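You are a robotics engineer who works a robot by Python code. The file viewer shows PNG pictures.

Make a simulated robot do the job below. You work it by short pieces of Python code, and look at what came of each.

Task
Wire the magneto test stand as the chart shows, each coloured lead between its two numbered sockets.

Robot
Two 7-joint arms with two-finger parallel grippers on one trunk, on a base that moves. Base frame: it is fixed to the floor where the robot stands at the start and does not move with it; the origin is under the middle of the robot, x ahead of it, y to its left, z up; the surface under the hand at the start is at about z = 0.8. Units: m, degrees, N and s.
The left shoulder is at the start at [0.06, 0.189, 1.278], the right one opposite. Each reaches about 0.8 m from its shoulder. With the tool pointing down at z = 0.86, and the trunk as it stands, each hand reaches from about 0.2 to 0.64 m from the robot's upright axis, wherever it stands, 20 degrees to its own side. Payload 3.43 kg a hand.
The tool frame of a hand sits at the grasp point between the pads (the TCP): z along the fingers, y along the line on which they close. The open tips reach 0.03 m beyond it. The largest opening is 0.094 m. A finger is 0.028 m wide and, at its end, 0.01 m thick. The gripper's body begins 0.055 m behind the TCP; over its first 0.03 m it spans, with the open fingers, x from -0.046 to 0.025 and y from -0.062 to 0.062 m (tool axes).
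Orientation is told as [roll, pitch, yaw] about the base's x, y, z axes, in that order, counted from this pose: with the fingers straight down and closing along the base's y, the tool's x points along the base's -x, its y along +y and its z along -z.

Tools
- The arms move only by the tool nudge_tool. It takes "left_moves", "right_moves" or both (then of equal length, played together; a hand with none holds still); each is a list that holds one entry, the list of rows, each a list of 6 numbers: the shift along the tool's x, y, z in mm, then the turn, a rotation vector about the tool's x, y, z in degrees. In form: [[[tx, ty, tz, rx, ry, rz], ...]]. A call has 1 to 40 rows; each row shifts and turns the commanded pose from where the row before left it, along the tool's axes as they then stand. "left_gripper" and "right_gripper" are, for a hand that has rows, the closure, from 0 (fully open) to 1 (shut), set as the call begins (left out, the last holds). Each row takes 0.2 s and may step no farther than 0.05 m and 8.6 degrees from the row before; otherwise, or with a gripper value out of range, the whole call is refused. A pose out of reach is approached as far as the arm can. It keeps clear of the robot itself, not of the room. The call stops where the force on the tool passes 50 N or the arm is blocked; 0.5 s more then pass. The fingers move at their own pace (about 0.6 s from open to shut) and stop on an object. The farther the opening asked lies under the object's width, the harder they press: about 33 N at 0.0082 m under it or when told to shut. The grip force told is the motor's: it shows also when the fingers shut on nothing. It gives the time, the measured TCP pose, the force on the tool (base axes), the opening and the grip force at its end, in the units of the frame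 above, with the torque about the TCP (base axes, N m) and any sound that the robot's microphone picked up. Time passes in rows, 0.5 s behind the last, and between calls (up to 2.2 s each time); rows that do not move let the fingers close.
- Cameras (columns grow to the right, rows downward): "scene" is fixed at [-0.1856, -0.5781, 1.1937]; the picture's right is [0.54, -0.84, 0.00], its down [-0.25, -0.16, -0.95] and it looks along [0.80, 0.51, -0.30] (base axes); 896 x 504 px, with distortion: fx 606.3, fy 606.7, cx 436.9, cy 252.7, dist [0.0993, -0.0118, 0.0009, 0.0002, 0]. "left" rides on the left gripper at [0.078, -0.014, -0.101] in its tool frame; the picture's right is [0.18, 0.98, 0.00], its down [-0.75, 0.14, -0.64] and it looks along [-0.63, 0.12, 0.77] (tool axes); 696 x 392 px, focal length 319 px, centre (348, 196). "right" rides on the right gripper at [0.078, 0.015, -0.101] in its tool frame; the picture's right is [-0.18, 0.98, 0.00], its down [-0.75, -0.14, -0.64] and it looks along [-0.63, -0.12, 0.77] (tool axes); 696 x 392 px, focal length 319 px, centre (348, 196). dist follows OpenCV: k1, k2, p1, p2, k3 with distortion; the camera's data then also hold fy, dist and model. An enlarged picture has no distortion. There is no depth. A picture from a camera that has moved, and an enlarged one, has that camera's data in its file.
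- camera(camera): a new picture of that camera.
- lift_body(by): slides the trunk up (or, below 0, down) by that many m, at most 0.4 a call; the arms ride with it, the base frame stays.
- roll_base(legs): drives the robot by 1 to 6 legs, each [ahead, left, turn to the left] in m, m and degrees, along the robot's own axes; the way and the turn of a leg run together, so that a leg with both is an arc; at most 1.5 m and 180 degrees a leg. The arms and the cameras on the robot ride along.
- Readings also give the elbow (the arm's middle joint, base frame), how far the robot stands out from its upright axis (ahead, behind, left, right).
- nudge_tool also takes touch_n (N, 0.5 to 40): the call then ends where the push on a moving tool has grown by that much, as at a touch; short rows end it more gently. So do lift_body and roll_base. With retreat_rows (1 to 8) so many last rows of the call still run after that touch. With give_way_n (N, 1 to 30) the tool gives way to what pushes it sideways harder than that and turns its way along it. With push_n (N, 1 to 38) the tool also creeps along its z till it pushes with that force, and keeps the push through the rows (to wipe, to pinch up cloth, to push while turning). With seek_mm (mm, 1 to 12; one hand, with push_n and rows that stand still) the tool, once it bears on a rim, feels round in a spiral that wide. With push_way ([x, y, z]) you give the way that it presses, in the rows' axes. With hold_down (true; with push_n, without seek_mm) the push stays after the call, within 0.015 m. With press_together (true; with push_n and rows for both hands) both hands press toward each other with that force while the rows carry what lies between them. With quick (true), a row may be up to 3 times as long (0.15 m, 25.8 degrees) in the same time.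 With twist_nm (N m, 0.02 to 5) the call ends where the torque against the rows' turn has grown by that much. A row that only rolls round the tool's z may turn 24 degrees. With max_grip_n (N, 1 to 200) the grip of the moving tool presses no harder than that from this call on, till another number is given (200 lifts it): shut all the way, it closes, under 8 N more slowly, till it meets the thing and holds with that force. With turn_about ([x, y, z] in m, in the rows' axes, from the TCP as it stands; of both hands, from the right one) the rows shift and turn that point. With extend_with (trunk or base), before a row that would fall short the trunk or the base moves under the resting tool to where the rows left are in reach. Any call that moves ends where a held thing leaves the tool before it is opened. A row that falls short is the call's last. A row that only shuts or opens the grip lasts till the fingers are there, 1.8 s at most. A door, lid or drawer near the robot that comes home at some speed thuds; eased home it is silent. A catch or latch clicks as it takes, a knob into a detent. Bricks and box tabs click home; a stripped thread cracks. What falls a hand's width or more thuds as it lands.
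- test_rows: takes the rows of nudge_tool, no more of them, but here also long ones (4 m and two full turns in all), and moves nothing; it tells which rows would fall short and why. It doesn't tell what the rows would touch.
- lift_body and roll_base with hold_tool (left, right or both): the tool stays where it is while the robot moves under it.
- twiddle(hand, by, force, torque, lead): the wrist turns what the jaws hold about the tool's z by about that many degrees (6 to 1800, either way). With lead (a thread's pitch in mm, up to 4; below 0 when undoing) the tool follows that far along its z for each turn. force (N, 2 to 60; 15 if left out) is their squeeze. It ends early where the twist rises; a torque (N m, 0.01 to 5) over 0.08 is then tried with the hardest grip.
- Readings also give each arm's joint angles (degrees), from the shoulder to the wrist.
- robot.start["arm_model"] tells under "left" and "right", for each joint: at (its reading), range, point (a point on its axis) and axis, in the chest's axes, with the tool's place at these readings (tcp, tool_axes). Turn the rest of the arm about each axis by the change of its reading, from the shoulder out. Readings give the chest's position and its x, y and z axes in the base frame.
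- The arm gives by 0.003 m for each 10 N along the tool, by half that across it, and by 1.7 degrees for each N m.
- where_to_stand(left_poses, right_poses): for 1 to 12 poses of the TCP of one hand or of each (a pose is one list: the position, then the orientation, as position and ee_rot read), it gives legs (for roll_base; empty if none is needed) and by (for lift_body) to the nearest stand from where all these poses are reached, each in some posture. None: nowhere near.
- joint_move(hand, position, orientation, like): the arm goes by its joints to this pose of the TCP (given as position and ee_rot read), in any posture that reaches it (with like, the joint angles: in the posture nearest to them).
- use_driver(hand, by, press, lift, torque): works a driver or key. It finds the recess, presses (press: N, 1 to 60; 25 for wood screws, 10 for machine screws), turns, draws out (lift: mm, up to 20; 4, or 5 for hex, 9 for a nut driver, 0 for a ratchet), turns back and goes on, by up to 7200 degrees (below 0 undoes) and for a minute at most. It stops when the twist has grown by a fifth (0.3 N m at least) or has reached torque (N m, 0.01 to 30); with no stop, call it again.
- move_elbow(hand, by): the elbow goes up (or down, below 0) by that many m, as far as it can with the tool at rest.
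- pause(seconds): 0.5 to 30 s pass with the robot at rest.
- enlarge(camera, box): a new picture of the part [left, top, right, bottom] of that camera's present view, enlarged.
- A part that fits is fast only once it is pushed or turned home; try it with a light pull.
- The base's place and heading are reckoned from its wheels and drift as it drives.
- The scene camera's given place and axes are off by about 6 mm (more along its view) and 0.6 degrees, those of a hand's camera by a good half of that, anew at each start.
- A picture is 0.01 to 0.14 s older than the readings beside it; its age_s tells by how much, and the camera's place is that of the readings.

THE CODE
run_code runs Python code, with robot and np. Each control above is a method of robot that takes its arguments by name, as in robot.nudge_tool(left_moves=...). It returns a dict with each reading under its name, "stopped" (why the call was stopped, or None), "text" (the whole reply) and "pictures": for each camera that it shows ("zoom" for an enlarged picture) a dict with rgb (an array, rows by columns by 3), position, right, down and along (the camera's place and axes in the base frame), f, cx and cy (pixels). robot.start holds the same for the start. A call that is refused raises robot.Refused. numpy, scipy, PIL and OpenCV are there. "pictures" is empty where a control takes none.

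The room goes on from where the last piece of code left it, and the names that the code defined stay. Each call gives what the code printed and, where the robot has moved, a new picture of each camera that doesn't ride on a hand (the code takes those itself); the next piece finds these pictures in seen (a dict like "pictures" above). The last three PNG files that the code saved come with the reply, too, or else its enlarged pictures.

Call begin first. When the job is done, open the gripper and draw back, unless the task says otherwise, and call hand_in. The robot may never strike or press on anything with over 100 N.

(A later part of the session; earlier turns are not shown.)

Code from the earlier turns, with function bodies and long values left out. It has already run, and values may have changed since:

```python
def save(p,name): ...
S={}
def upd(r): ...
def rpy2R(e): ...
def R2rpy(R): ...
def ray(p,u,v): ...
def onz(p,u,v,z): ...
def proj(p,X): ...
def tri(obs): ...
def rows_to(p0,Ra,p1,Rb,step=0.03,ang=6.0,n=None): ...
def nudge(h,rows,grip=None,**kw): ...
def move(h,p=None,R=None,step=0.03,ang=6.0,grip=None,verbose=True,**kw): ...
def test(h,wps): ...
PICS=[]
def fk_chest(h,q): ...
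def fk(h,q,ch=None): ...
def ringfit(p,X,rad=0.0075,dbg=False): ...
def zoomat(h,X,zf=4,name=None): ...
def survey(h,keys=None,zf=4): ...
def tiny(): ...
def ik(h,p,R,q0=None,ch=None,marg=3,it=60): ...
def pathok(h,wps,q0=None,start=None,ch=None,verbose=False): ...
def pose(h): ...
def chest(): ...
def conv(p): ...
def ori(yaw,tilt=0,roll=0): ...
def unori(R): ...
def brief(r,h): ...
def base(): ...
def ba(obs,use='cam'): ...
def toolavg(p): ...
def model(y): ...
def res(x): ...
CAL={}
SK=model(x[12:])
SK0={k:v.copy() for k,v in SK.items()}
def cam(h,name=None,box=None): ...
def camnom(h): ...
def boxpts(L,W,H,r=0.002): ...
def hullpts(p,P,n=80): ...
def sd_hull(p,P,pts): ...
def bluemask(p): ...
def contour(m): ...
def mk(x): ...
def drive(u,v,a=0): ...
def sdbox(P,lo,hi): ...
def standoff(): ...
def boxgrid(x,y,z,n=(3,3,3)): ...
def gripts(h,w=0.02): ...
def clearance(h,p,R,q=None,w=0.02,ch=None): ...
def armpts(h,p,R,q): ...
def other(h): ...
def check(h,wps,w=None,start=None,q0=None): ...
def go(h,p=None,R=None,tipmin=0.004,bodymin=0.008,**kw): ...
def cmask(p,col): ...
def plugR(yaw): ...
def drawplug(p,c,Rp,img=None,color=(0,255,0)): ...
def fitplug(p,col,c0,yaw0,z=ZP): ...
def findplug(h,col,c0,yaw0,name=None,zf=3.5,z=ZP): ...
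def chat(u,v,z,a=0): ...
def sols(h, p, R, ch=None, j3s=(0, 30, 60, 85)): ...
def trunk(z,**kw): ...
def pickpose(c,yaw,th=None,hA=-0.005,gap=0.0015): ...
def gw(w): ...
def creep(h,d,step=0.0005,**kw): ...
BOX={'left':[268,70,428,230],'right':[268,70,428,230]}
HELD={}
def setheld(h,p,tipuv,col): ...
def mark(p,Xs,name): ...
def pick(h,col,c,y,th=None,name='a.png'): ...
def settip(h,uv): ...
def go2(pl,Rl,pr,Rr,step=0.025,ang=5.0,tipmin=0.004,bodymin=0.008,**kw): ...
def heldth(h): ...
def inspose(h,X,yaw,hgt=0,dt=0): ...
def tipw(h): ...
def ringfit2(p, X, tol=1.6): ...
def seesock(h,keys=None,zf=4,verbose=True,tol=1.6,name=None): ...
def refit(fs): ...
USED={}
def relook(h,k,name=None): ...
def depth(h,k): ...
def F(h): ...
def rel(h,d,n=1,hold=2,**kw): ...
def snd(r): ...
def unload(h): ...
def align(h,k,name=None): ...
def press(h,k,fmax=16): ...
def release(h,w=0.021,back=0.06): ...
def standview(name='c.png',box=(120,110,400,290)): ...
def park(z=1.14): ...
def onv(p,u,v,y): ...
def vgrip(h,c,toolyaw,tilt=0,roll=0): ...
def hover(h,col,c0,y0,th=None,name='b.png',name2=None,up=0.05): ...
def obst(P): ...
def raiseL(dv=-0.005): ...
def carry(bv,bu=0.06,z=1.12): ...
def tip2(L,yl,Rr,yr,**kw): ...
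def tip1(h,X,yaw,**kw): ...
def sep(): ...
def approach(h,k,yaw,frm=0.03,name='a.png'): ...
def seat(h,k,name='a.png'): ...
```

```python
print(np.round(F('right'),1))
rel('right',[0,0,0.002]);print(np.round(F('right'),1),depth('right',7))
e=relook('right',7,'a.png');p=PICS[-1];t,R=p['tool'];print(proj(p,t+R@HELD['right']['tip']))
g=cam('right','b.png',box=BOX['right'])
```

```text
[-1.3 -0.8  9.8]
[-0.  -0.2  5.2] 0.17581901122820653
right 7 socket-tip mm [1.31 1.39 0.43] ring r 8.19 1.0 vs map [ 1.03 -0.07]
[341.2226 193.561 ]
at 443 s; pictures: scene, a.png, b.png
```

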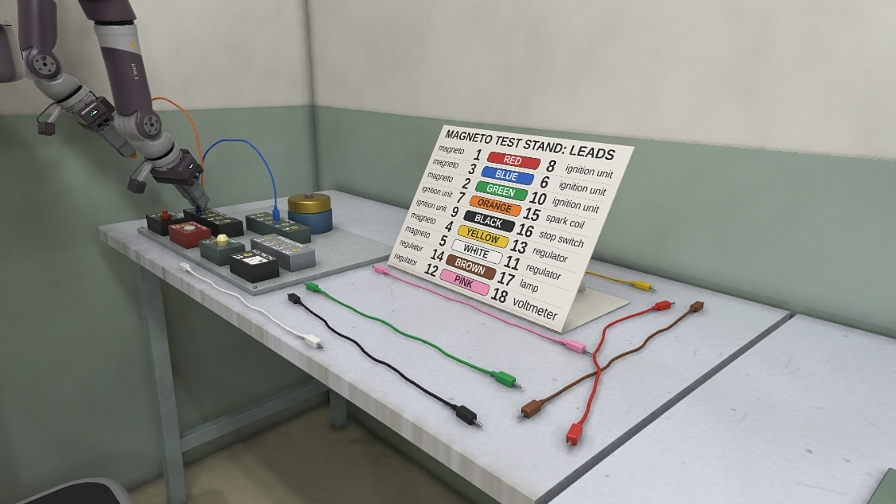

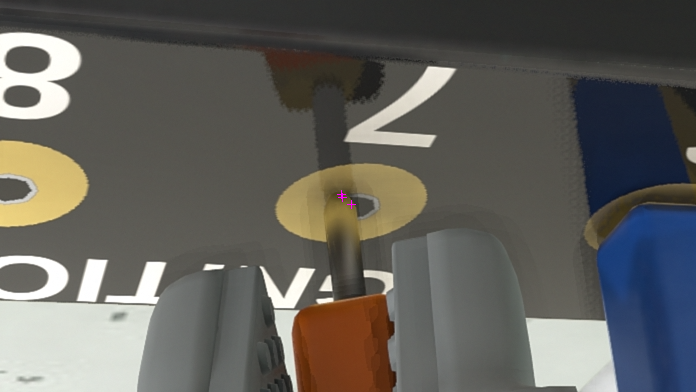

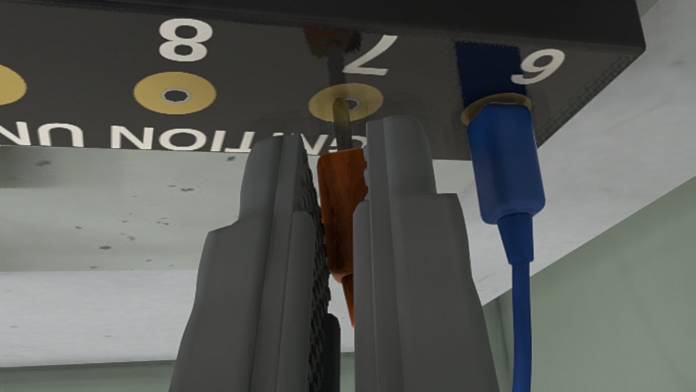

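```python
def contactlook(h,k,name=None):
    p=zoomat(h,SK[k],5);t,R=p['tool'];tp=proj(p,t+R@HELD[h]['tip']);X=onz(p,*tp,SK[k][2]);b=ringfit2(p,SK[k])
    if name:mark(p,[X]+([np.r_[b[0],SK[k][2]]] if b else []),name)
    if not b:return None
    return np.r_[b[0]-X[:2],0]
def press(h,k,fmax=16):
    log=[];snap=False;ok=False;tries=0
    for i in range(60):
        f=F(h);dp=depth(h,k)
        if dp<1.6 and f[2]>3.2:
            e=contactlook(h,k);log.append(f'[rim {None if e is None else np.round(e[:2]*1000,1)}]')
            if e is None or tries>=4 or np.linalg.norm(e)>0.006:break
            if np.linalg.norm(e)>0.0009 or f[2]>7:
                tries+=1;rel(h,[0,0,f[2]*0.0004+0.0008]);rel(h,e*0.9);continue
        lat=np.clip(f[:2]*0.00016,-0.0005,0.0005)*(np.abs(f[:2])>1.3)*(dp>1)
        r=rel(h,[lat[0],lat[1],-0.0009 if (dp<3 or dp>11) else -0.0012]);f=F(h);dp=depth(h,k);s=snd(r);snap|=any('snap' in x for x in s)
        log.append(f"{dp:.1f}:({f[0]:.0f},{f[1]:.0f},{f[2]:.0f})"+(str(s) if s else ''))
        if r['stopped']:print(r['stopped']);break
        if dp<4 and f[2]>10:print('on the rim?');break
        if f[2]>fmax:ok=snap and dp>11.5;break
    print(' '.join(log));print(h,k,'seated' if ok else 'NOT SURE','snap',snap,'tip-map',np.round((tipw(h)-SK[k])*1000,1));return ok
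if seat('right',7):
    release('right',w=0.019)
    nudge('right',[[0,0,-20,0,0,0]]*3,touch_n=6)
    cam('right','b.png')
    go('right',[0.44,0.55,1.02],ori(10,36))
standview('c.png',(100,80,340,260))
```

```text
[rim [2.  1.6]] -1.1:(-0,0,-0) 2.3:(-0,-0,0) 2.3:(-0,0,1) 2.8:(-2,-1,0) 4.1:(-2,-1,1) 3.6:(-1,-0,3) 5.0:(0,1,2) 7.1:(-0,-1,3) 8.0:(-1,0,3) 8.3:(-1,-0,5) 8.7:(-2,-2,5) 9.0:(-1,-0,9) 9.2:(-1,-1,9) 9.9:(-1,-0,11) 12.3:(-0,0,7)['heard: snap'] 13.4:(-0,-1,6) 13.6:(-1,-1,9) 13.6:(-2,-0,9) 13.7:(-1,-2,11) 13.7:(-1,-1,15) 13.7:(-2,-3,17)
right 7 seated snap True tip-map [  2.1  -0.1 -13.7]
unloaded [1.8 2.3 0.2]
right p=[0.5106 0.7583 0.8795] yaw,tilt,roll=[25.1 35.8 -0.2] F=[ 0.1 -0.3 -0.2] w=0.0189 g=0.1 q=[-38, 66, 41, 65, 17, -29, -4] stop=None
right p=[0.4791 0.7433 0.9287] yaw,tilt,roll=[24.9 35.9 -0.2] F=[-0.7  0.2  0.2] w=0.0189 g=0.0 q=[-40, 52, 48, 78, 16, -34, -1] stop=None []
right p=[0.4384 0.5499 1.0203] yaw,tilt,roll=[10.2 36.2 -0.2] F=[ 0.1 -0.1  0.2] w=0.0189 g=0.1 q=[-12, 26, 59, 109, 1, -49, 0] stop=None
at 473 s; pictures: scene, a.png, b.png, c.png
```

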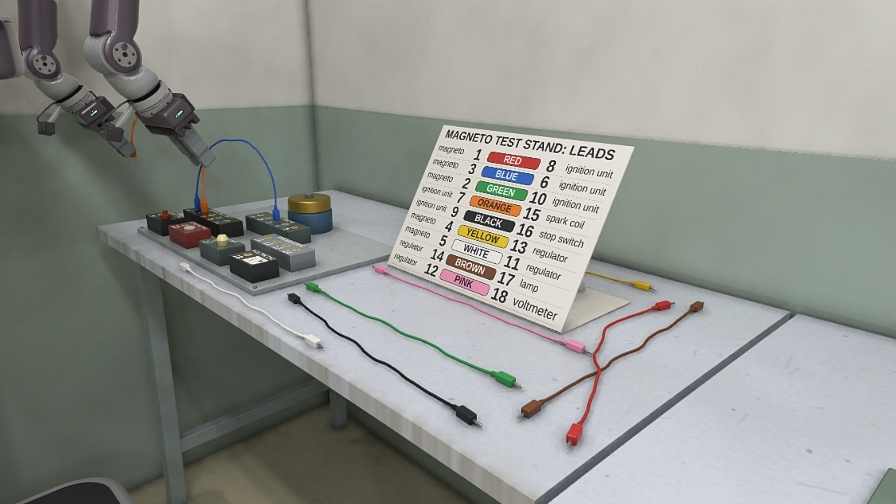

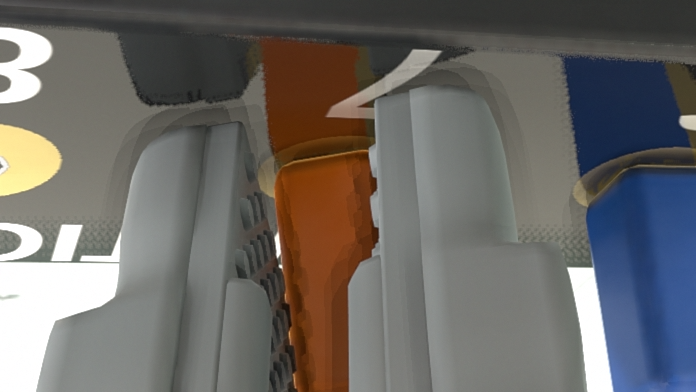

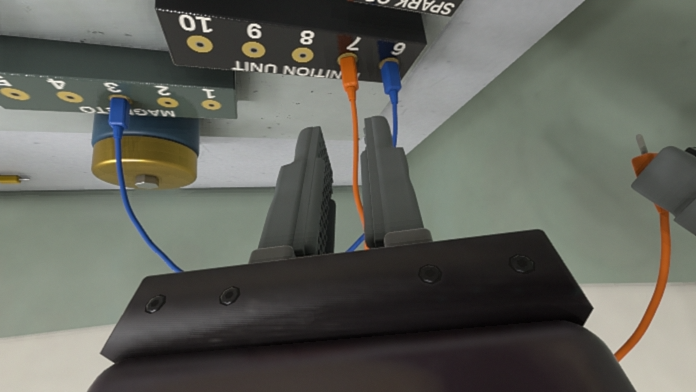

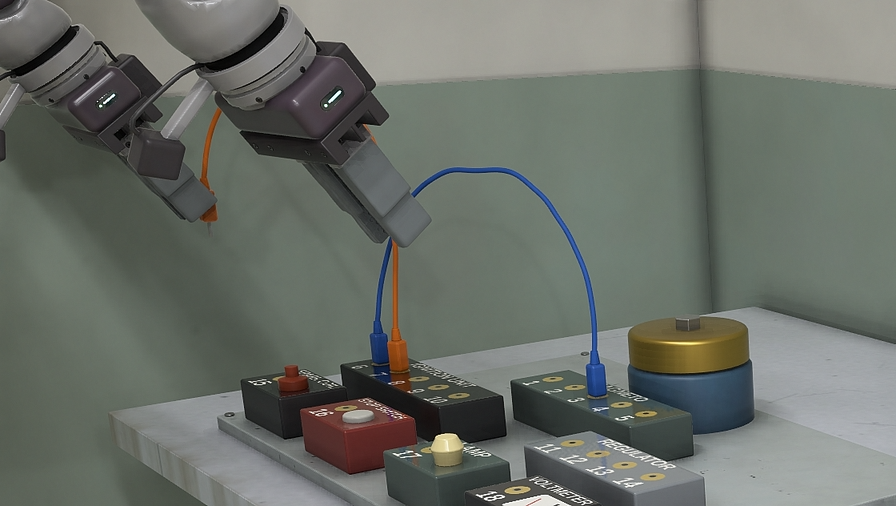

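```python
go('right',[0.44,0.48,1.12],ori(0,36))
tip1('left',[0.415,0.83,0.05],-8);upd(robot.pause(seconds=0.5))
f=seesock('left',[15],zf=3,name='b.png')
if 15 in f: SK0[15][:2]+=(f[15][0]-SK[15][:2])*0.5;SK[15][:2]=(SK[15][:2]+f[15][0])/2
approach('left',15,-8,frm=0.02)
standview('c.png',(100,80,340,260))
```

```text
right p=[0.4424 0.4781 1.1203] yaw,tilt,roll=[-0.  35.5  0.1] F=[0.6 0.6 0.1] w=0.0189 g=0.1 q=[2, 7, 48, 125, -3, -37, 0] stop=None
left p=[0.3911 0.8346 0.9417] yaw,tilt,roll=[-7.6 36.4  0.3] F=[ 0.2 -0.   0.1] w=0.0107 g=33.2 q=[-6, 32, 84, 85, -1, -57, -1] stop=None
left {8: ([0.9, 0.0], 8.56, 1.0), 15: ([1.3, -0.2], 8.36, 1.0)}
left p=[0.4279 0.8112 0.9014] yaw,tilt,roll=[-8.2 36.  -0.2] F=[ 0.   0.  -0.7] w=0.0107 g=32.7 q=[-11, 44, 78, 72, 2, -51, 1] stop=None
left {8: ([1.8, -0.9], 8.56, 1.0), 15: ([1.2, -0.5], 8.32, 1.0)}
left 15 socket-tip mm [ 2.46 -0.2  -8.13] ring r 8.33 1.0 vs map [ 1.22 -0.45]
left 15 socket-tip mm [-0.43 -0.3  -2.64] ring r 8.2 1.0 vs map [-0.22 -0.33]
at 483 s; pictures: scene, b.png, a.png, c.png
```

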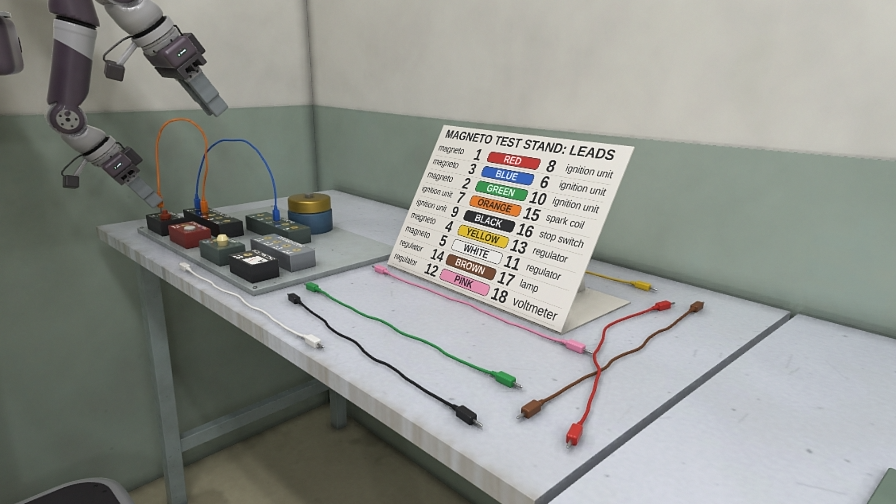

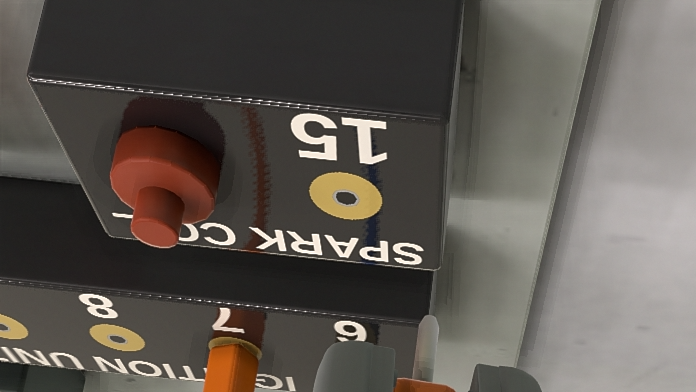

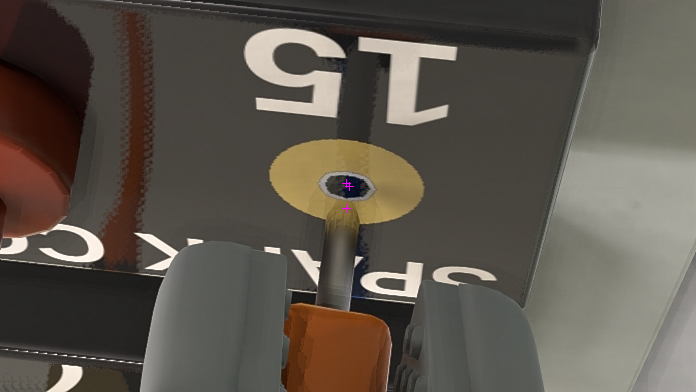

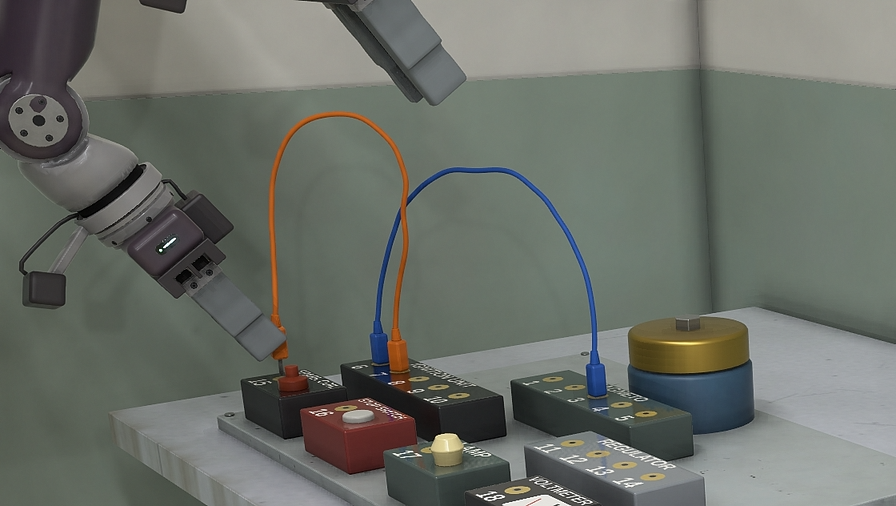

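```python
if seat('left',15):
    release('left',w=0.021)
    nudge('left',[[0,0,-20,0,0,0]]*2,touch_n=6)
    cam('left','b.png')
standview('c.png',(100,80,340,260))
```

```text
-2.2:(0,0,-1) -0.1:(0,-0,-0) -0.3:(0,-0,1) -0.4:(0,-0,-0) 0.9:(1,0,0) 0.8:(2,0,1) 1.2:(2,0,2) 1.0:(2,1,2) 4.1:(1,2,3) 3.6:(0,-1,2) 7.5:(1,1,2) 7.3:(2,1,4) 8.0:(0,-1,6) 7.1:(0,-1,7) 7.5:(0,-1,9) 10.9:(0,-0,8) 12.7:(0,-1,7)['heard: snap'] 13.3:(-0,-0,8) 12.3:(-1,1,9) 12.2:(-2,1,13) 12.2:(-0,-0,11) 12.2:(-1,0,14) 12.3:(-1,-0,17)
left 15 seated snap True tip-map [ -0.3  -0.6 -12.3]
unloaded [ 0.2 -2.  -0.9]
left p=[0.4299 0.8122 0.8806] yaw,tilt,roll=[-8.2 36.1 -0.2] F=[ 0.5  0.2 -0.5] w=0.0206 g=0.1 q=[-11, 50, 77, 68, 2, -51, 1] stop=None
left p=[0.3947 0.817  0.9285] yaw,tilt,roll=[-8.2 36.1 -0.2] F=[-0.1 -0.   0.1] w=0.0206 g=0.1 q=[-11, 36, 82, 82, 2, -56, 2] stop=None []
at 509 s; pictures: scene, a.png, b.png, c.png
```

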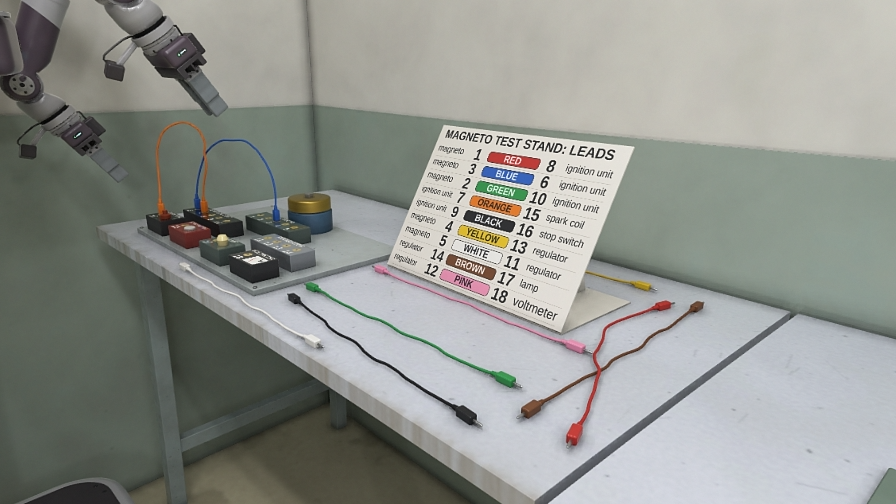

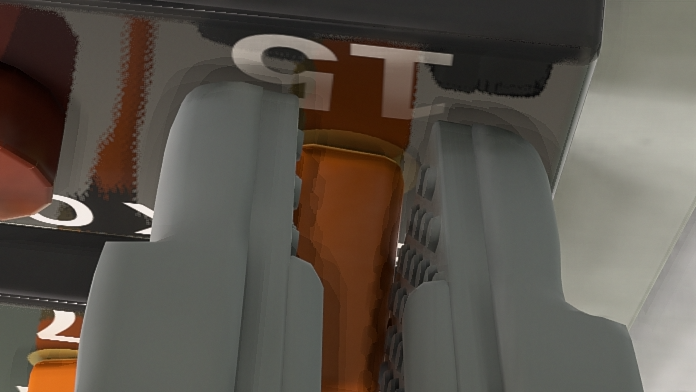

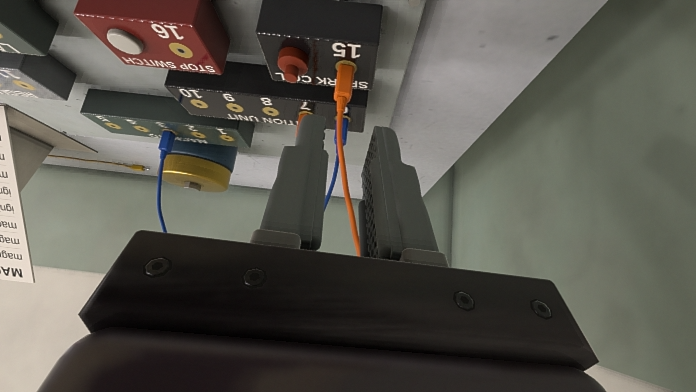

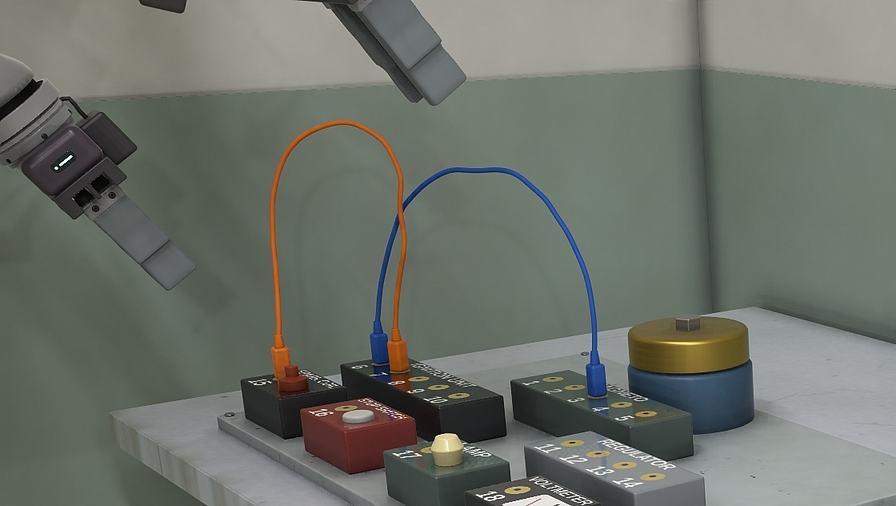

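```python
def archpts(k1,k2):
    A,B=SK[k1],SK[k2];d=np.linalg.norm(A-B);H=0.225-0.035*((d-0.08)/0.15)**2 if d>0.08 else 0.225
    t=np.linspace(0,np.pi,41);x=np.sign(np.cos(t))*np.abs(np.cos(t))**0.85*(1+max(0,0.11-d)*3*np.sin(t)**2);z=np.sin(t)**0.8
    P=(A+B)/2+np.outer(x,(A-B)/2)+np.outer(0.037+z*(H-0.037),[0,0,1])
    return np.r_[P,[X+[0,0,h] for X in(A,B) for h in(0.01,0.025)]]
CHART={'red':(1,8),'blue':(3,6),'green':(2,10),'orange':(7,15),'black':(9,16),'yellow':(4,13),'white':(5,11),'brown':(14,17),'pink':(12,18)}
def arches(): return {c:archpts(*ks) for c,ks in CHART.items() if all(k in USED for k in ks)}
def archgap(h,p,R,w=0.012):
    out={}
    for c,P in arches().items():
        Q=(P-p)@R;yc=CAL[h][0][1]
        D={'tip':sdbox(Q,[-.014,-w/2-.01,0],[.014,w/2+.01,.03]),'fing':sdbox(Q,[-.015,-w/2-.018,-.055],[.015,w/2+.018,.003]),'body':sdbox(Q,[-.027,-.064,-.115],[.027,.064,-.055]),'box':sdbox(Q,[-.05,-.03,-.105],[-.027,.03,-.062]),'cam':sdbox(Q,[.03,yc-.022,-.145],[.105,yc+.022,-.104]),'wrist':np.maximum(np.hypot(Q[:,0],Q[:,1])-0.042,np.maximum(Q[:,2]+0.115,-0.25-Q[:,2]))}
        n=min(D,key=lambda n:D[n].min());out[c]=(round(float(D[n].min()*1000)),n)
    return {c:v for c,v in out.items() if v[0]<40}
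def park(z=1.17):
    b=base()
    for h,s in(('left',1),('right',-1)):
        p,R=pose(h)
        if unori(R)[1]>15 or S[h+'_joint angles'][5]<0:
            if p[2]<z-0.03:go(h,[max(min(p[0],0.39),b[0]+0.33),p[1],z-0.02],ori(unori(R)[0],unori(R)[1]),verbose=False)
            go(h,[b[0]+0.39,b[1]+s*0.189,z],ori(0,max(30,unori(R)[1])),verbose=False)
            go(h,[b[0]+0.36,b[1]+s*0.189,z],ori(0,0),verbose=False)
        go(h,[b[0]+0.30,b[1]+s*0.20,z],ori(0,0))
park()
drive(0.15,0.06)
go('left',[0.42,0.42,1.2],ori(0,0))
go('right',[0.47,-0.295,0.92],ori(20,0),grip=gw(0.04));upd(robot.pause(seconds=0.5))
cam('right','a.png')
c,y=findplug('right','red',[0.469,-0.296],-160,'b.png',zf=3)
```

```text
Traceback (most recent call last):
  File "code58", line 25, in <module>
    park()
    ~~~~^^
  File "code58", line 21, in park
    if p[2]<z-0.03:go(h,[max(min(p[0],0.39),b[0]+0.33),p[1],z-0.02],ori(unori(R)[0],unori(R)[1]),verbose=False)
                   ~~^^^^^^^^^^^^^^^^^^^^^^^^^^^^^^^^^^^^^^^^^^^^^^^^^^^^^^^^^^^^^^^^^^^^^^^^^^^^^^^^^^^^^^^^^^
  File "code20", line 63, in go
    if not r['stopped'] and (np.linalg.norm(pose(h)[0]-p)>0.006 or np.degrees(Rot.from_matrix(pose(h)[1].T@R).magnitude())>2): raise RuntimeError('fell short: '+r['text'][:400])
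                                                                                                                               ^^^^^^^^^^^^^^^^^^^^^^^^^^^^^^^^^^^^^^^^^^^^^^^^^^
RuntimeError: fell short: time_s: 509.4
left_position: [0.5669, 0.6982, 0.9671]
left_ee_rot: [-0.2, -36.0, -22.8]
left_ft_force: [-0.5, -0.1, -0.4]
left_ft_torque: [-0.03, -0.02, -0.01]
left_width: 0.0206
left_gripper_force: 0.1
left_joint angles: [-11.9, 25.9, 84.0, 93.2, 2.4, -59.1, 1.9]
left_elbow: [0.5259, 0.7131, 1.3931]
left hand out of reach, approached as far as the arm can: row 1 (row 1: the arm would meet the rob
at 509 s; pictures: scene
```

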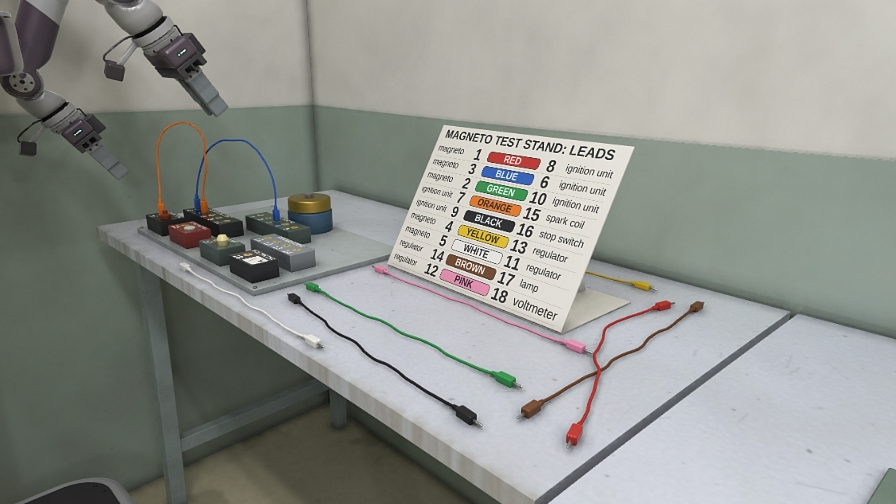

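```python
def park(z=1.17,bu=-0.04):
    b=base()
    if b[0]>bu+0.02: drive(bu,b[1])
    b=base()
    for h,s in(('left',1),('right',-1)):
        p,R=pose(h)
        if unori(R)[1]>15 or S[h+'_joint angles'][5]<0:
            u=b[0]+0.40
            if p[0]<u-0.01:go(h,[u,p[1],p[2]],R,verbose=False)
            go(h,[u,b[1]+s*0.189,z-0.04],ori(0,36),verbose=False)
            go(h,[b[0]+0.37,b[1]+s*0.189,z-0.02],ori(0,0),verbose=False)
        go(h,[b[0]+0.31,b[1]+s*0.20,z],ori(0,0))
park()
drive(0.15,0.06)
go('left',[0.42,0.42,1.2],ori(0,0))
go('right',[0.47,-0.295,0.92],ori(20,0),grip=gw(0.04));upd(robot.pause(seconds=0.5))
cam('right','a.png')
c,y=findplug('right','red',[0.469,-0.296],-160,'b.png',zf=3)
```

```text
base [-0.038  0.674 -0.1  ] None
left p=[0.2731 0.8739 1.1687] yaw,tilt,roll=[-0.1 -0.3  0. ] F=[-0.7  0.1  0.9] w=0.0206 g=0.0 q=[2, -5, 42, 119, 0, 24, -2] stop=None
right p=[0.2715 0.4735 1.1693] yaw,tilt,roll=[0.  0.2 0.1] F=[-0.4 -0.5  0.5] w=0.0189 g=0.1 q=[3, 6, 25, 130, 0, 18, -3] stop=None
base [ 0.1511  0.0601 -0.1   ] None
left p=[0.4205 0.4216 1.1992] yaw,tilt,roll=[0.  0.1 0.1] F=[-0.2 -0.1 -0.5] w=0.0206 g=0.1 q=[40, -5, 39, 116, 0, 29, -39] stop=None
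right p=[ 0.4713 -0.2956  0.9182] yaw,tilt,roll=[20.1 -0.4  0.1] F=[-0.1  0.1 -0.3] w=0.0398 g=0.0 q=[33, 48, 49, 82, -17, 0, -37] stop=None
red plug c=[ 0.4732 -0.2935  0.805 ] yaw=-161.5 rms=0.19mm n=64mm
at 530 s; pictures: scene, a.png, b.png
```

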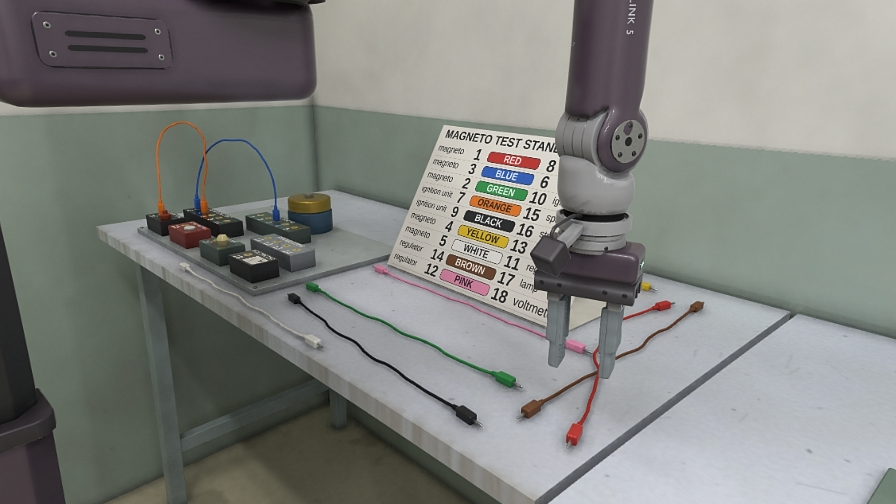

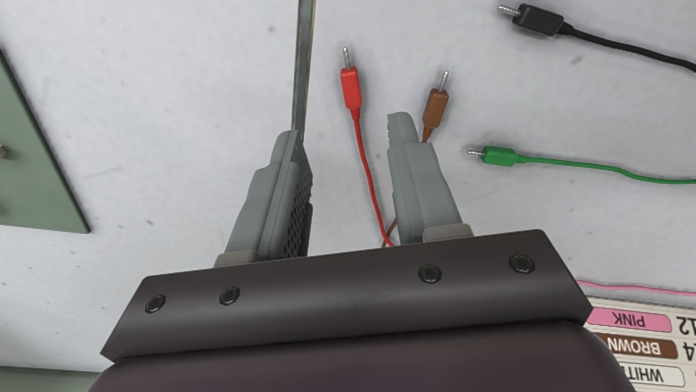

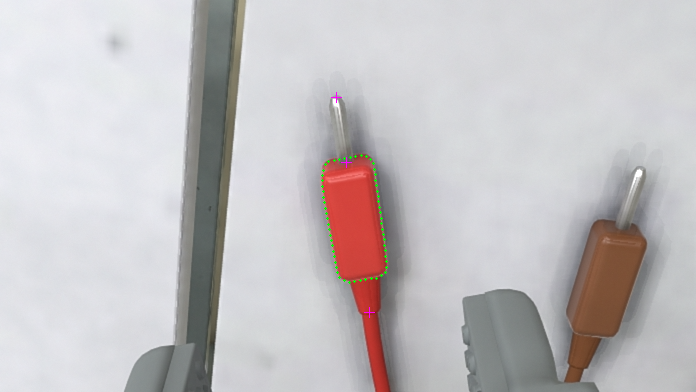

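```python
vgrip('right',c,y+180)
go('right',[0.48,-0.29,0.87],tipmin=-1,step=0.012)
go('right',[0.53,-0.265,1.02],ori(15,0),step=0.018)
trunk(1.41)
go('right',[0.62,-0.235,1.22],ori(10,5),step=0.012)
go('right',[0.62,-0.23,1.32],ori(10,10),step=0.008)
upd(robot.pause(seconds=1.5))
standview('a.png',(350,100,850,480))
```

```text
right p=[ 0.4716 -0.2937  0.8325] yaw,tilt,roll=[18.4  0.2  0.2] F=[ 0.5 -0.3  0.7] w=0.0398 g=0.0 q=[32, 66, 48, 66, -16, 0, -35] stop=None
right p=[ 0.4712 -0.294   0.8329] yaw,tilt,roll=[18.4  0.1  0.2] F=[ 0.1 -0.4  0.5] w=0.0108 g=33.0 q=[33, 66, 48, 66, -16, 0, -36] stop=None
right p=[ 0.4803 -0.2894  0.8698] yaw,tilt,roll=[18.4  0.1  0.2] F=[ 0.7 -0.1  0.2] w=0.0108 g=33.1 q=[31, 60, 46, 75, -15, 0, -34] stop=None
right p=[ 0.5313 -0.2623  1.0195] yaw,tilt,roll=[15.1 -0.2 -0.7] F=[0.8 0.5 0.3] w=0.0108 g=33.0 q=[23, 41, 27, 102, -3, 10, -35] stop=None
chest z 1.4079 None
right p=[ 0.6203 -0.2342  1.2217] yaw,tilt,roll=[9.9 4.9 0.2] F=[ 0.6  0.6 -1.3] w=0.0108 g=32.3 q=[16, 31, 17, 98, 5, 31, -30] stop=None
right p=[ 0.6191 -0.232   1.3196] yaw,tilt,roll=[9.9 9.9 0.2] F=[ 0.3 -0.1 -0.1] w=0.0108 g=32.9 q=[17, 19, 12, 101, 7, 40, -32] stop=None
at 549 s; pictures: scene, a.png
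```

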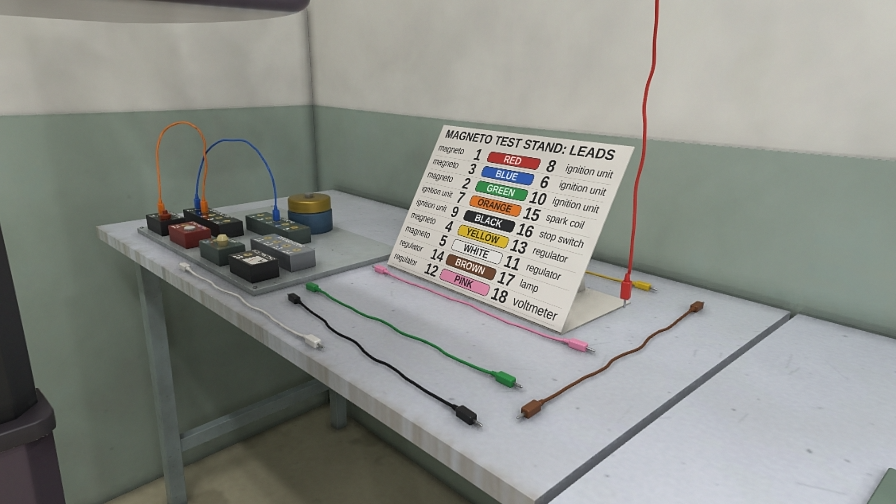

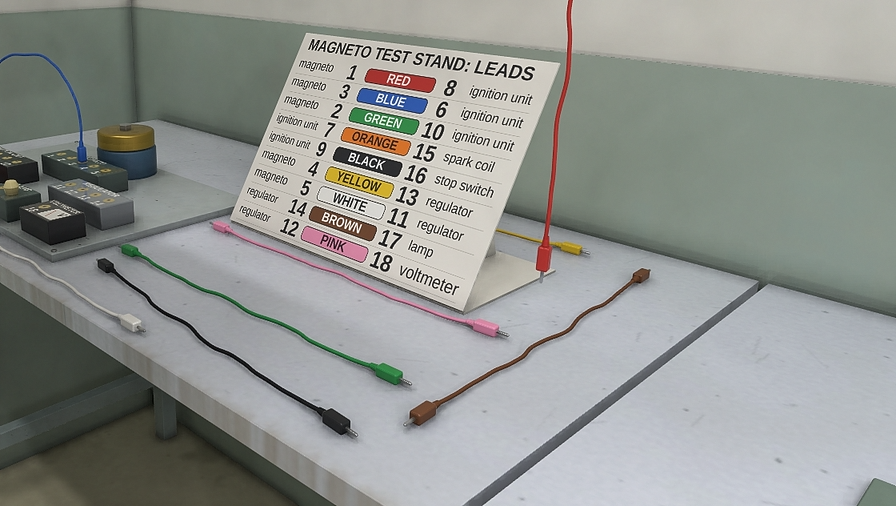

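```python
go('right',[0.56,-0.15,1.31],ori(50,0,-8),step=0.012,ang=3)
go('right',[0.555,0.20,1.30],ori(90,0,-10),step=0.014,ang=3)
upd(robot.pause(seconds=2))
standview('a.png',(250,100,700,480))
go('right',[0.562,0.20,1.255],ori(90,0,-4),step=0.008)
go('right',[0.565,0.13,1.20],ori(90,0),step=0.012)
go('right',[0.565,0.03,1.09],step=0.015)
standview('b.png',(250,100,700,480))
```

```text
right p=[ 0.56   -0.1501  1.3083] yaw,tilt,roll=[49.9 -0.2 -8.1] F=[-0.3 -0.4 -1.2] w=0.0108 g=33.5 q=[1, 9, 16, 114, -9, 35, -44] stop=None
right p=[0.5553 0.2013 1.3028] yaw,tilt,roll=[ 90.3   0.2 -10.2] F=[-0.1 -0.2 -0.6] w=0.0108 g=33.0 q=[-47, 30, 11, 86, -10, 46, -37] stop=None
right p=[0.5605 0.1998 1.2554] yaw,tilt,roll=[89.8  0.  -3.9] F=[-0.1 -0.5 -0.1] w=0.0108 g=32.6 q=[-44, 37, 12, 82, -4, 46, -43] stop=None
right p=[0.5652 0.1287 1.2   ] yaw,tilt,roll=[89.8  0.3  0.1] F=[-0.2 -0.1 -0.5] w=0.0108 g=32.6 q=[-36, 37, 18, 89, 0, 37, -54] stop=None
right p=[0.5655 0.0302 1.0917] yaw,tilt,roll=[89.8  0.3  0. ] F=[-0.   0.1 -0.2] w=0.0108 g=33.2 q=[-24, 43, 27, 92, 1, 17, -67] stop=None
at 573 s; pictures: scene, a.png, b.png
```

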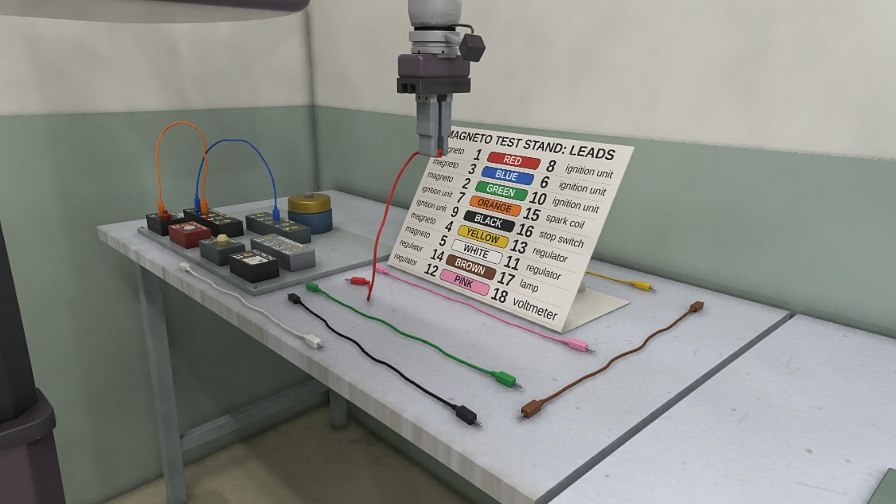

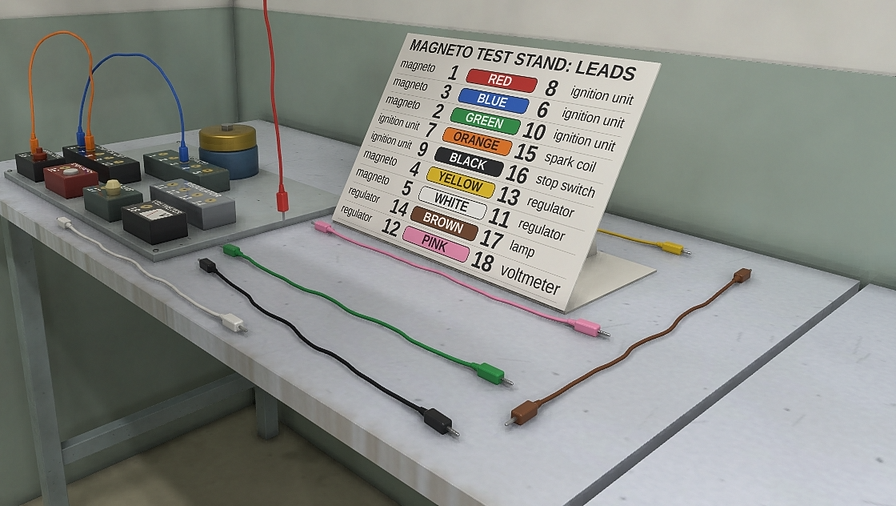

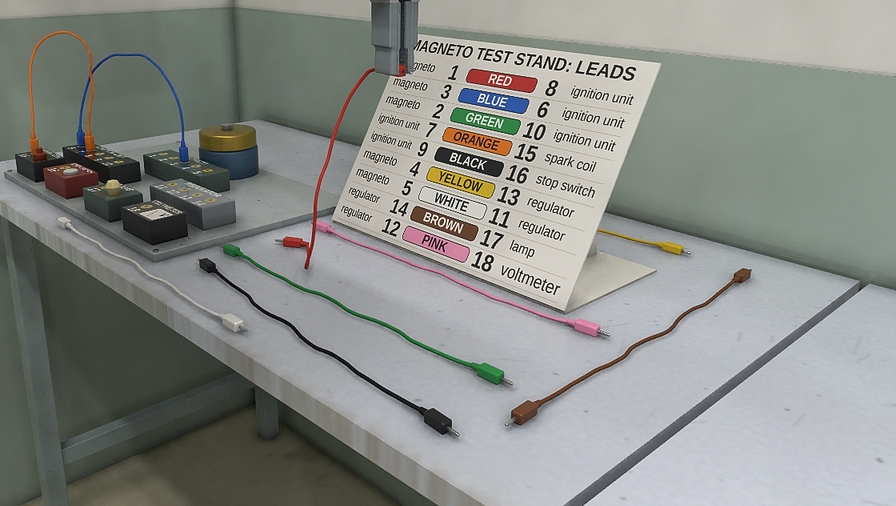

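```python
go('right',[0.565,-0.10,0.95],step=0.02)
trunk(1.27,hold_tool='right')
go('right',[0.565,-0.20,0.85],step=0.015)
go('right',[0.565,-0.192,0.8335],step=0.003,tipmin=0,touch_n=5)
nudge('right',[[0]*6],grip=gw(0.036));upd(robot.pause(seconds=0.5))
go('right',[0.565,-0.192,0.93],tipmin=0)
go('right',[0.48,-0.22,1.06],ori(0,0));go('left',[0.46,0.27,1.06],ori(0,0))
trunk(1.21)
drive(0.275,0.06)
go('left',[0.57,0.22,0.95],ori(-80,-15),grip=gw(0.036));upd(robot.pause(seconds=0.5))
cam('left','a.png')
c,y=findplug('left','red',[0.575,0.24],100,'b.png',zf=2.5)
```

```text
right p=[ 0.5647 -0.1007  0.9481] yaw,tilt,roll=[89.8  0.3  0. ] F=[ 0.3 -1.1  0.2] w=0.0108 g=32.6 q=[-4, 64, 33, 78, 4, 4, -90] stop=None
chest z 1.276 None
right p=[ 0.5648 -0.1989  0.8498] yaw,tilt,roll=[89.8  0.3  0. ] F=[ 0.8 -0.1 -0.9] w=0.0108 g=32.7 q=[12, 59, 33, 82, 3, 7, -104] stop=None
right p=[ 0.565  -0.1925  0.8329] yaw,tilt,roll=[89.8  0.3  0. ] F=[-0.1 -0.1 -0.2] w=0.0108 g=33.0 q=[11, 62, 33, 80, 3, 6, -104] stop=None
right p=[ 0.5647 -0.1924  0.9313] yaw,tilt,roll=[89.8  0.3  0. ] F=[ 0.1  0.7 -0.2] w=0.0359 g=0.1 q=[11, 44, 32, 93, 2, 11, -102] stop=None
right p=[ 0.4806 -0.219   1.0596] yaw,tilt,roll=[ 0.1 -0.2 -0.1] F=[ 0.5 -0.4 -0.2] w=0.0359 g=0.1 q=[19, 14, 32, 118, 0, 16, -18] stop=None
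left p=[0.4616 0.268  1.0596] yaw,tilt,roll=[-0.1 -0.2  0.5] F=[-0.8  0.1 -0.4] w=0.0206 g=0.1 q=[4, 1, 48, 116, -2, 16, -3] stop=None
chest z 1.2096 None
base [ 0.2763  0.0614 -0.1   ] None
left p=[0.5689 0.2187 0.9507] yaw,tilt,roll=[-80.1 -15.3   0.3] F=[-0.1  0.5 -0.3] w=0.0362 g=0.1 q=[-19, 8, 53, 110, -41, 20, -21] stop=None
red plug c=[0.5823 0.2428 0.805 ] yaw=115.5 rms=0.16mm n=66mm
at 598 s; pictures: scene, a.png, b.png
```

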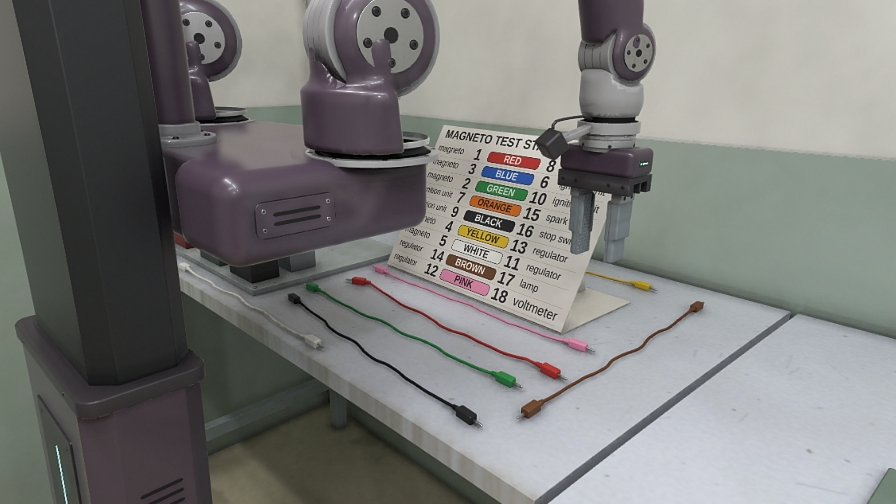

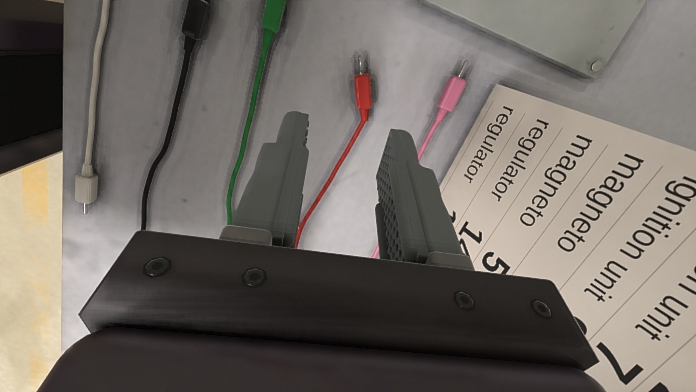

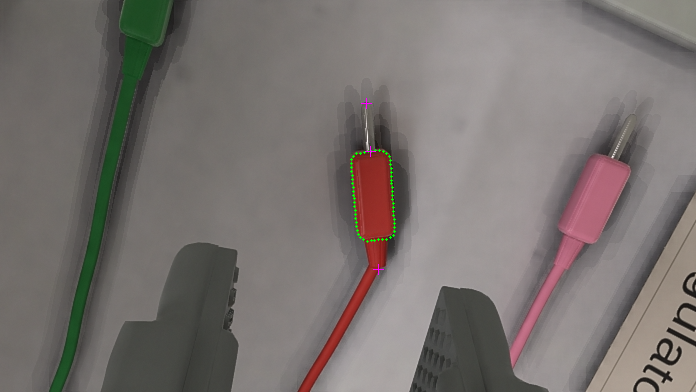

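```python
def square(h,col,c,y,c2,y2):
    vgrip(h,c,y-180)
    go(h,pose(h)[0]+[0,0,0.004],tipmin=-1,verbose=False)
    go(h,[c2[0],c2[1],0.837],ori(y2-180,0),step=0.008,ang=4,tipmin=0,verbose=False)
    go(h,[c2[0],c2[1],0.8330],step=0.002,tipmin=0,touch_n=5,verbose=False)
    nudge(h,[[0]*6],grip=gw(0.036));upd(robot.pause(seconds=0.5))
    go(h,[c2[0],c2[1],0.92],tipmin=0)
square('left','red',c,y,[0.575,0.247],88)
c,y=hover('left','red',[0.575,0.247],90)
g0=pick('left','red',c,y)
```

```text
left p=[0.5816 0.2446 0.832 ] yaw,tilt,roll=[-64.5   0.2  -0.1] F=[-1.  -0.2 -0.2] w=0.0362 g=0.1 q=[-1, 20, 75, 85, -47, 0, -16] stop=None
left p=[0.5818 0.245  0.8324] yaw,tilt,roll=[-64.5   0.2  -0.1] F=[-0.  -0.2 -0.5] w=0.0105 g=32.8 q=[-1, 20, 75, 85, -48, 0, -16] stop=None
left p=[0.5738 0.2477 0.9201] yaw,tilt,roll=[-91.7  -0.    0. ] F=[0.4 0.8 0.2] w=0.0356 g=0.0 q=[0, 16, 50, 114, -61, 0, -30] stop=None
left p=[0.5765 0.2263 0.8789] yaw,tilt,roll=[-90.1 -54.    0.2] F=[ 0.2  0.3 -0.3] w=0.0356 g=0.0 q=[-38, 42, 57, 78, -50, 56, -2] stop=None
red plug c=[0.5756 0.2465 0.805 ] yaw=87.5 rms=0.17mm n=64mm
red plug c=[0.5753 0.2461 0.805 ] yaw=87.4 rms=0.17mm n=65mm
left p=[0.5756 0.2259 0.8287] yaw,tilt,roll=[-92.9 -54.    0.1] F=[-0.1  0.9  2.6] w=0.0361 g=0.1 q=[-40, 53, 57, 70, -54, 54, 0] stop=stopped in row 13 (left hand): the force on the tool changed by as much as was asked; the commanded pose now lies on the row's line, as far along as the tool got
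corner z 0.7997403119396436
left p=[0.5759 0.2257 0.829 ] yaw,tilt,roll=[-92.8 -53.9   0.2] F=[-0.7  0.2  0.2] w=0.0361 g=0.1 q=[-40, 53, 57, 70, -54, 54, 0] stop=None
left p=[0.574  0.226  0.8295] yaw,tilt,roll=[-92.9 -53.7  -0.2] F=[-0.3  0.1 -0.9] w=0.0107 g=32.8 q=[-39, 52, 57, 71, -54, 54, 0] stop=None
tip [ 8.0294  0.     52.9579] uv [349.4964  97.9151]
at 618 s; pictures: scene, b.png, a.png
```

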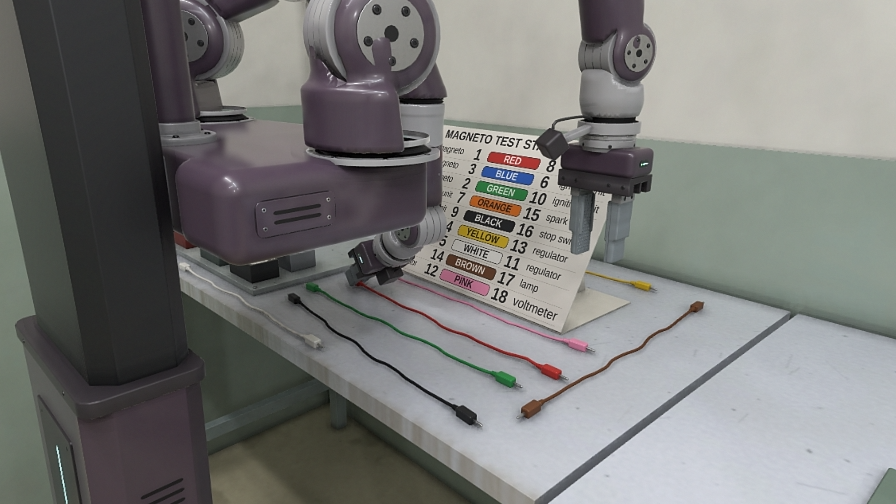

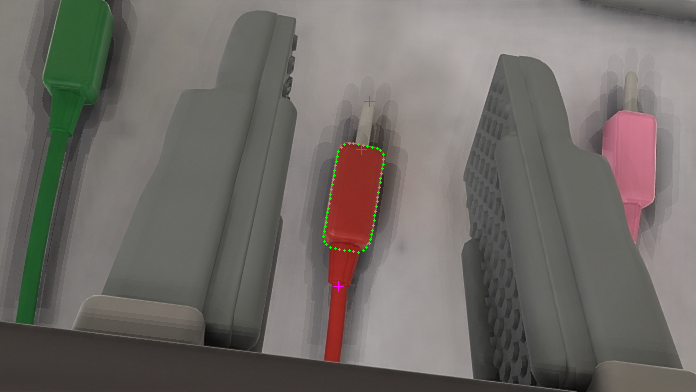

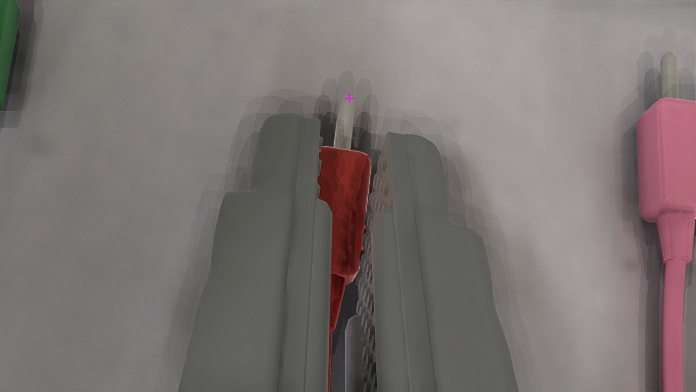

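```python
settip('left',(347,96))
raiseL()
c,y=hover('right','red',[0.565,-0.19],-90)
g0=pick('right','red',c,y)
```

```text
[ 8.2294 -0.5693 53.2301]
left p=[0.5757 0.2198 0.91  ] yaw,tilt,roll=[-74.6  -0.2   0.4] F=[-1.1  0.1  0.6] w=0.0107 g=32.7 q=[-7, 15, 55, 110, -56, 0, -11] stop=None
right p=[ 0.565  -0.1676  0.8786] yaw,tilt,roll=[ 90.  -54.2   0. ] F=[ 0.3 -0.  -0.4] w=0.0359 g=0.0 q=[-29, 43, 54, 90, -67, 51, 9] stop=None
red plug c=[ 0.565  -0.1927  0.805 ] yaw=-89.8 rms=0.21mm n=61mm
red plug c=[ 0.5646 -0.191   0.805 ] yaw=-89.4 rms=0.22mm n=61mm
right p=[ 0.565  -0.1714  0.8297] yaw,tilt,roll=[ 90.7 -54.3   0.1] F=[ 0.5 -2.2  1.3] w=0.036 g=0.5 q=[-29, 54, 54, 81, -69, 50, 11] stop=stopped in row 16 (right hand): the force on the tool changed by as much as was asked; the commanded pose now lies on the row's line, as far along as the tool got
corner z 0.800824620946347
right p=[ 0.5651 -0.1718  0.8301] yaw,tilt,roll=[ 90.7 -54.2   0.1] F=[-1.  -0.6  0.2] w=0.0358 g=0.0 q=[-29, 54, 54, 82, -69, 50, 11] stop=None
right p=[ 0.5649 -0.169   0.8299] yaw,tilt,roll=[ 90.7 -54.2   0.1] F=[-1.5  0.2 -0.1] w=0.0106 g=32.6 q=[-29, 54, 54, 82, -69, 50, 11] stop=None
tip [ 8.2603  0.     54.0377] uv [338.9454  97.8354]
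at 633 s; pictures: scene, b.png, a.png
```

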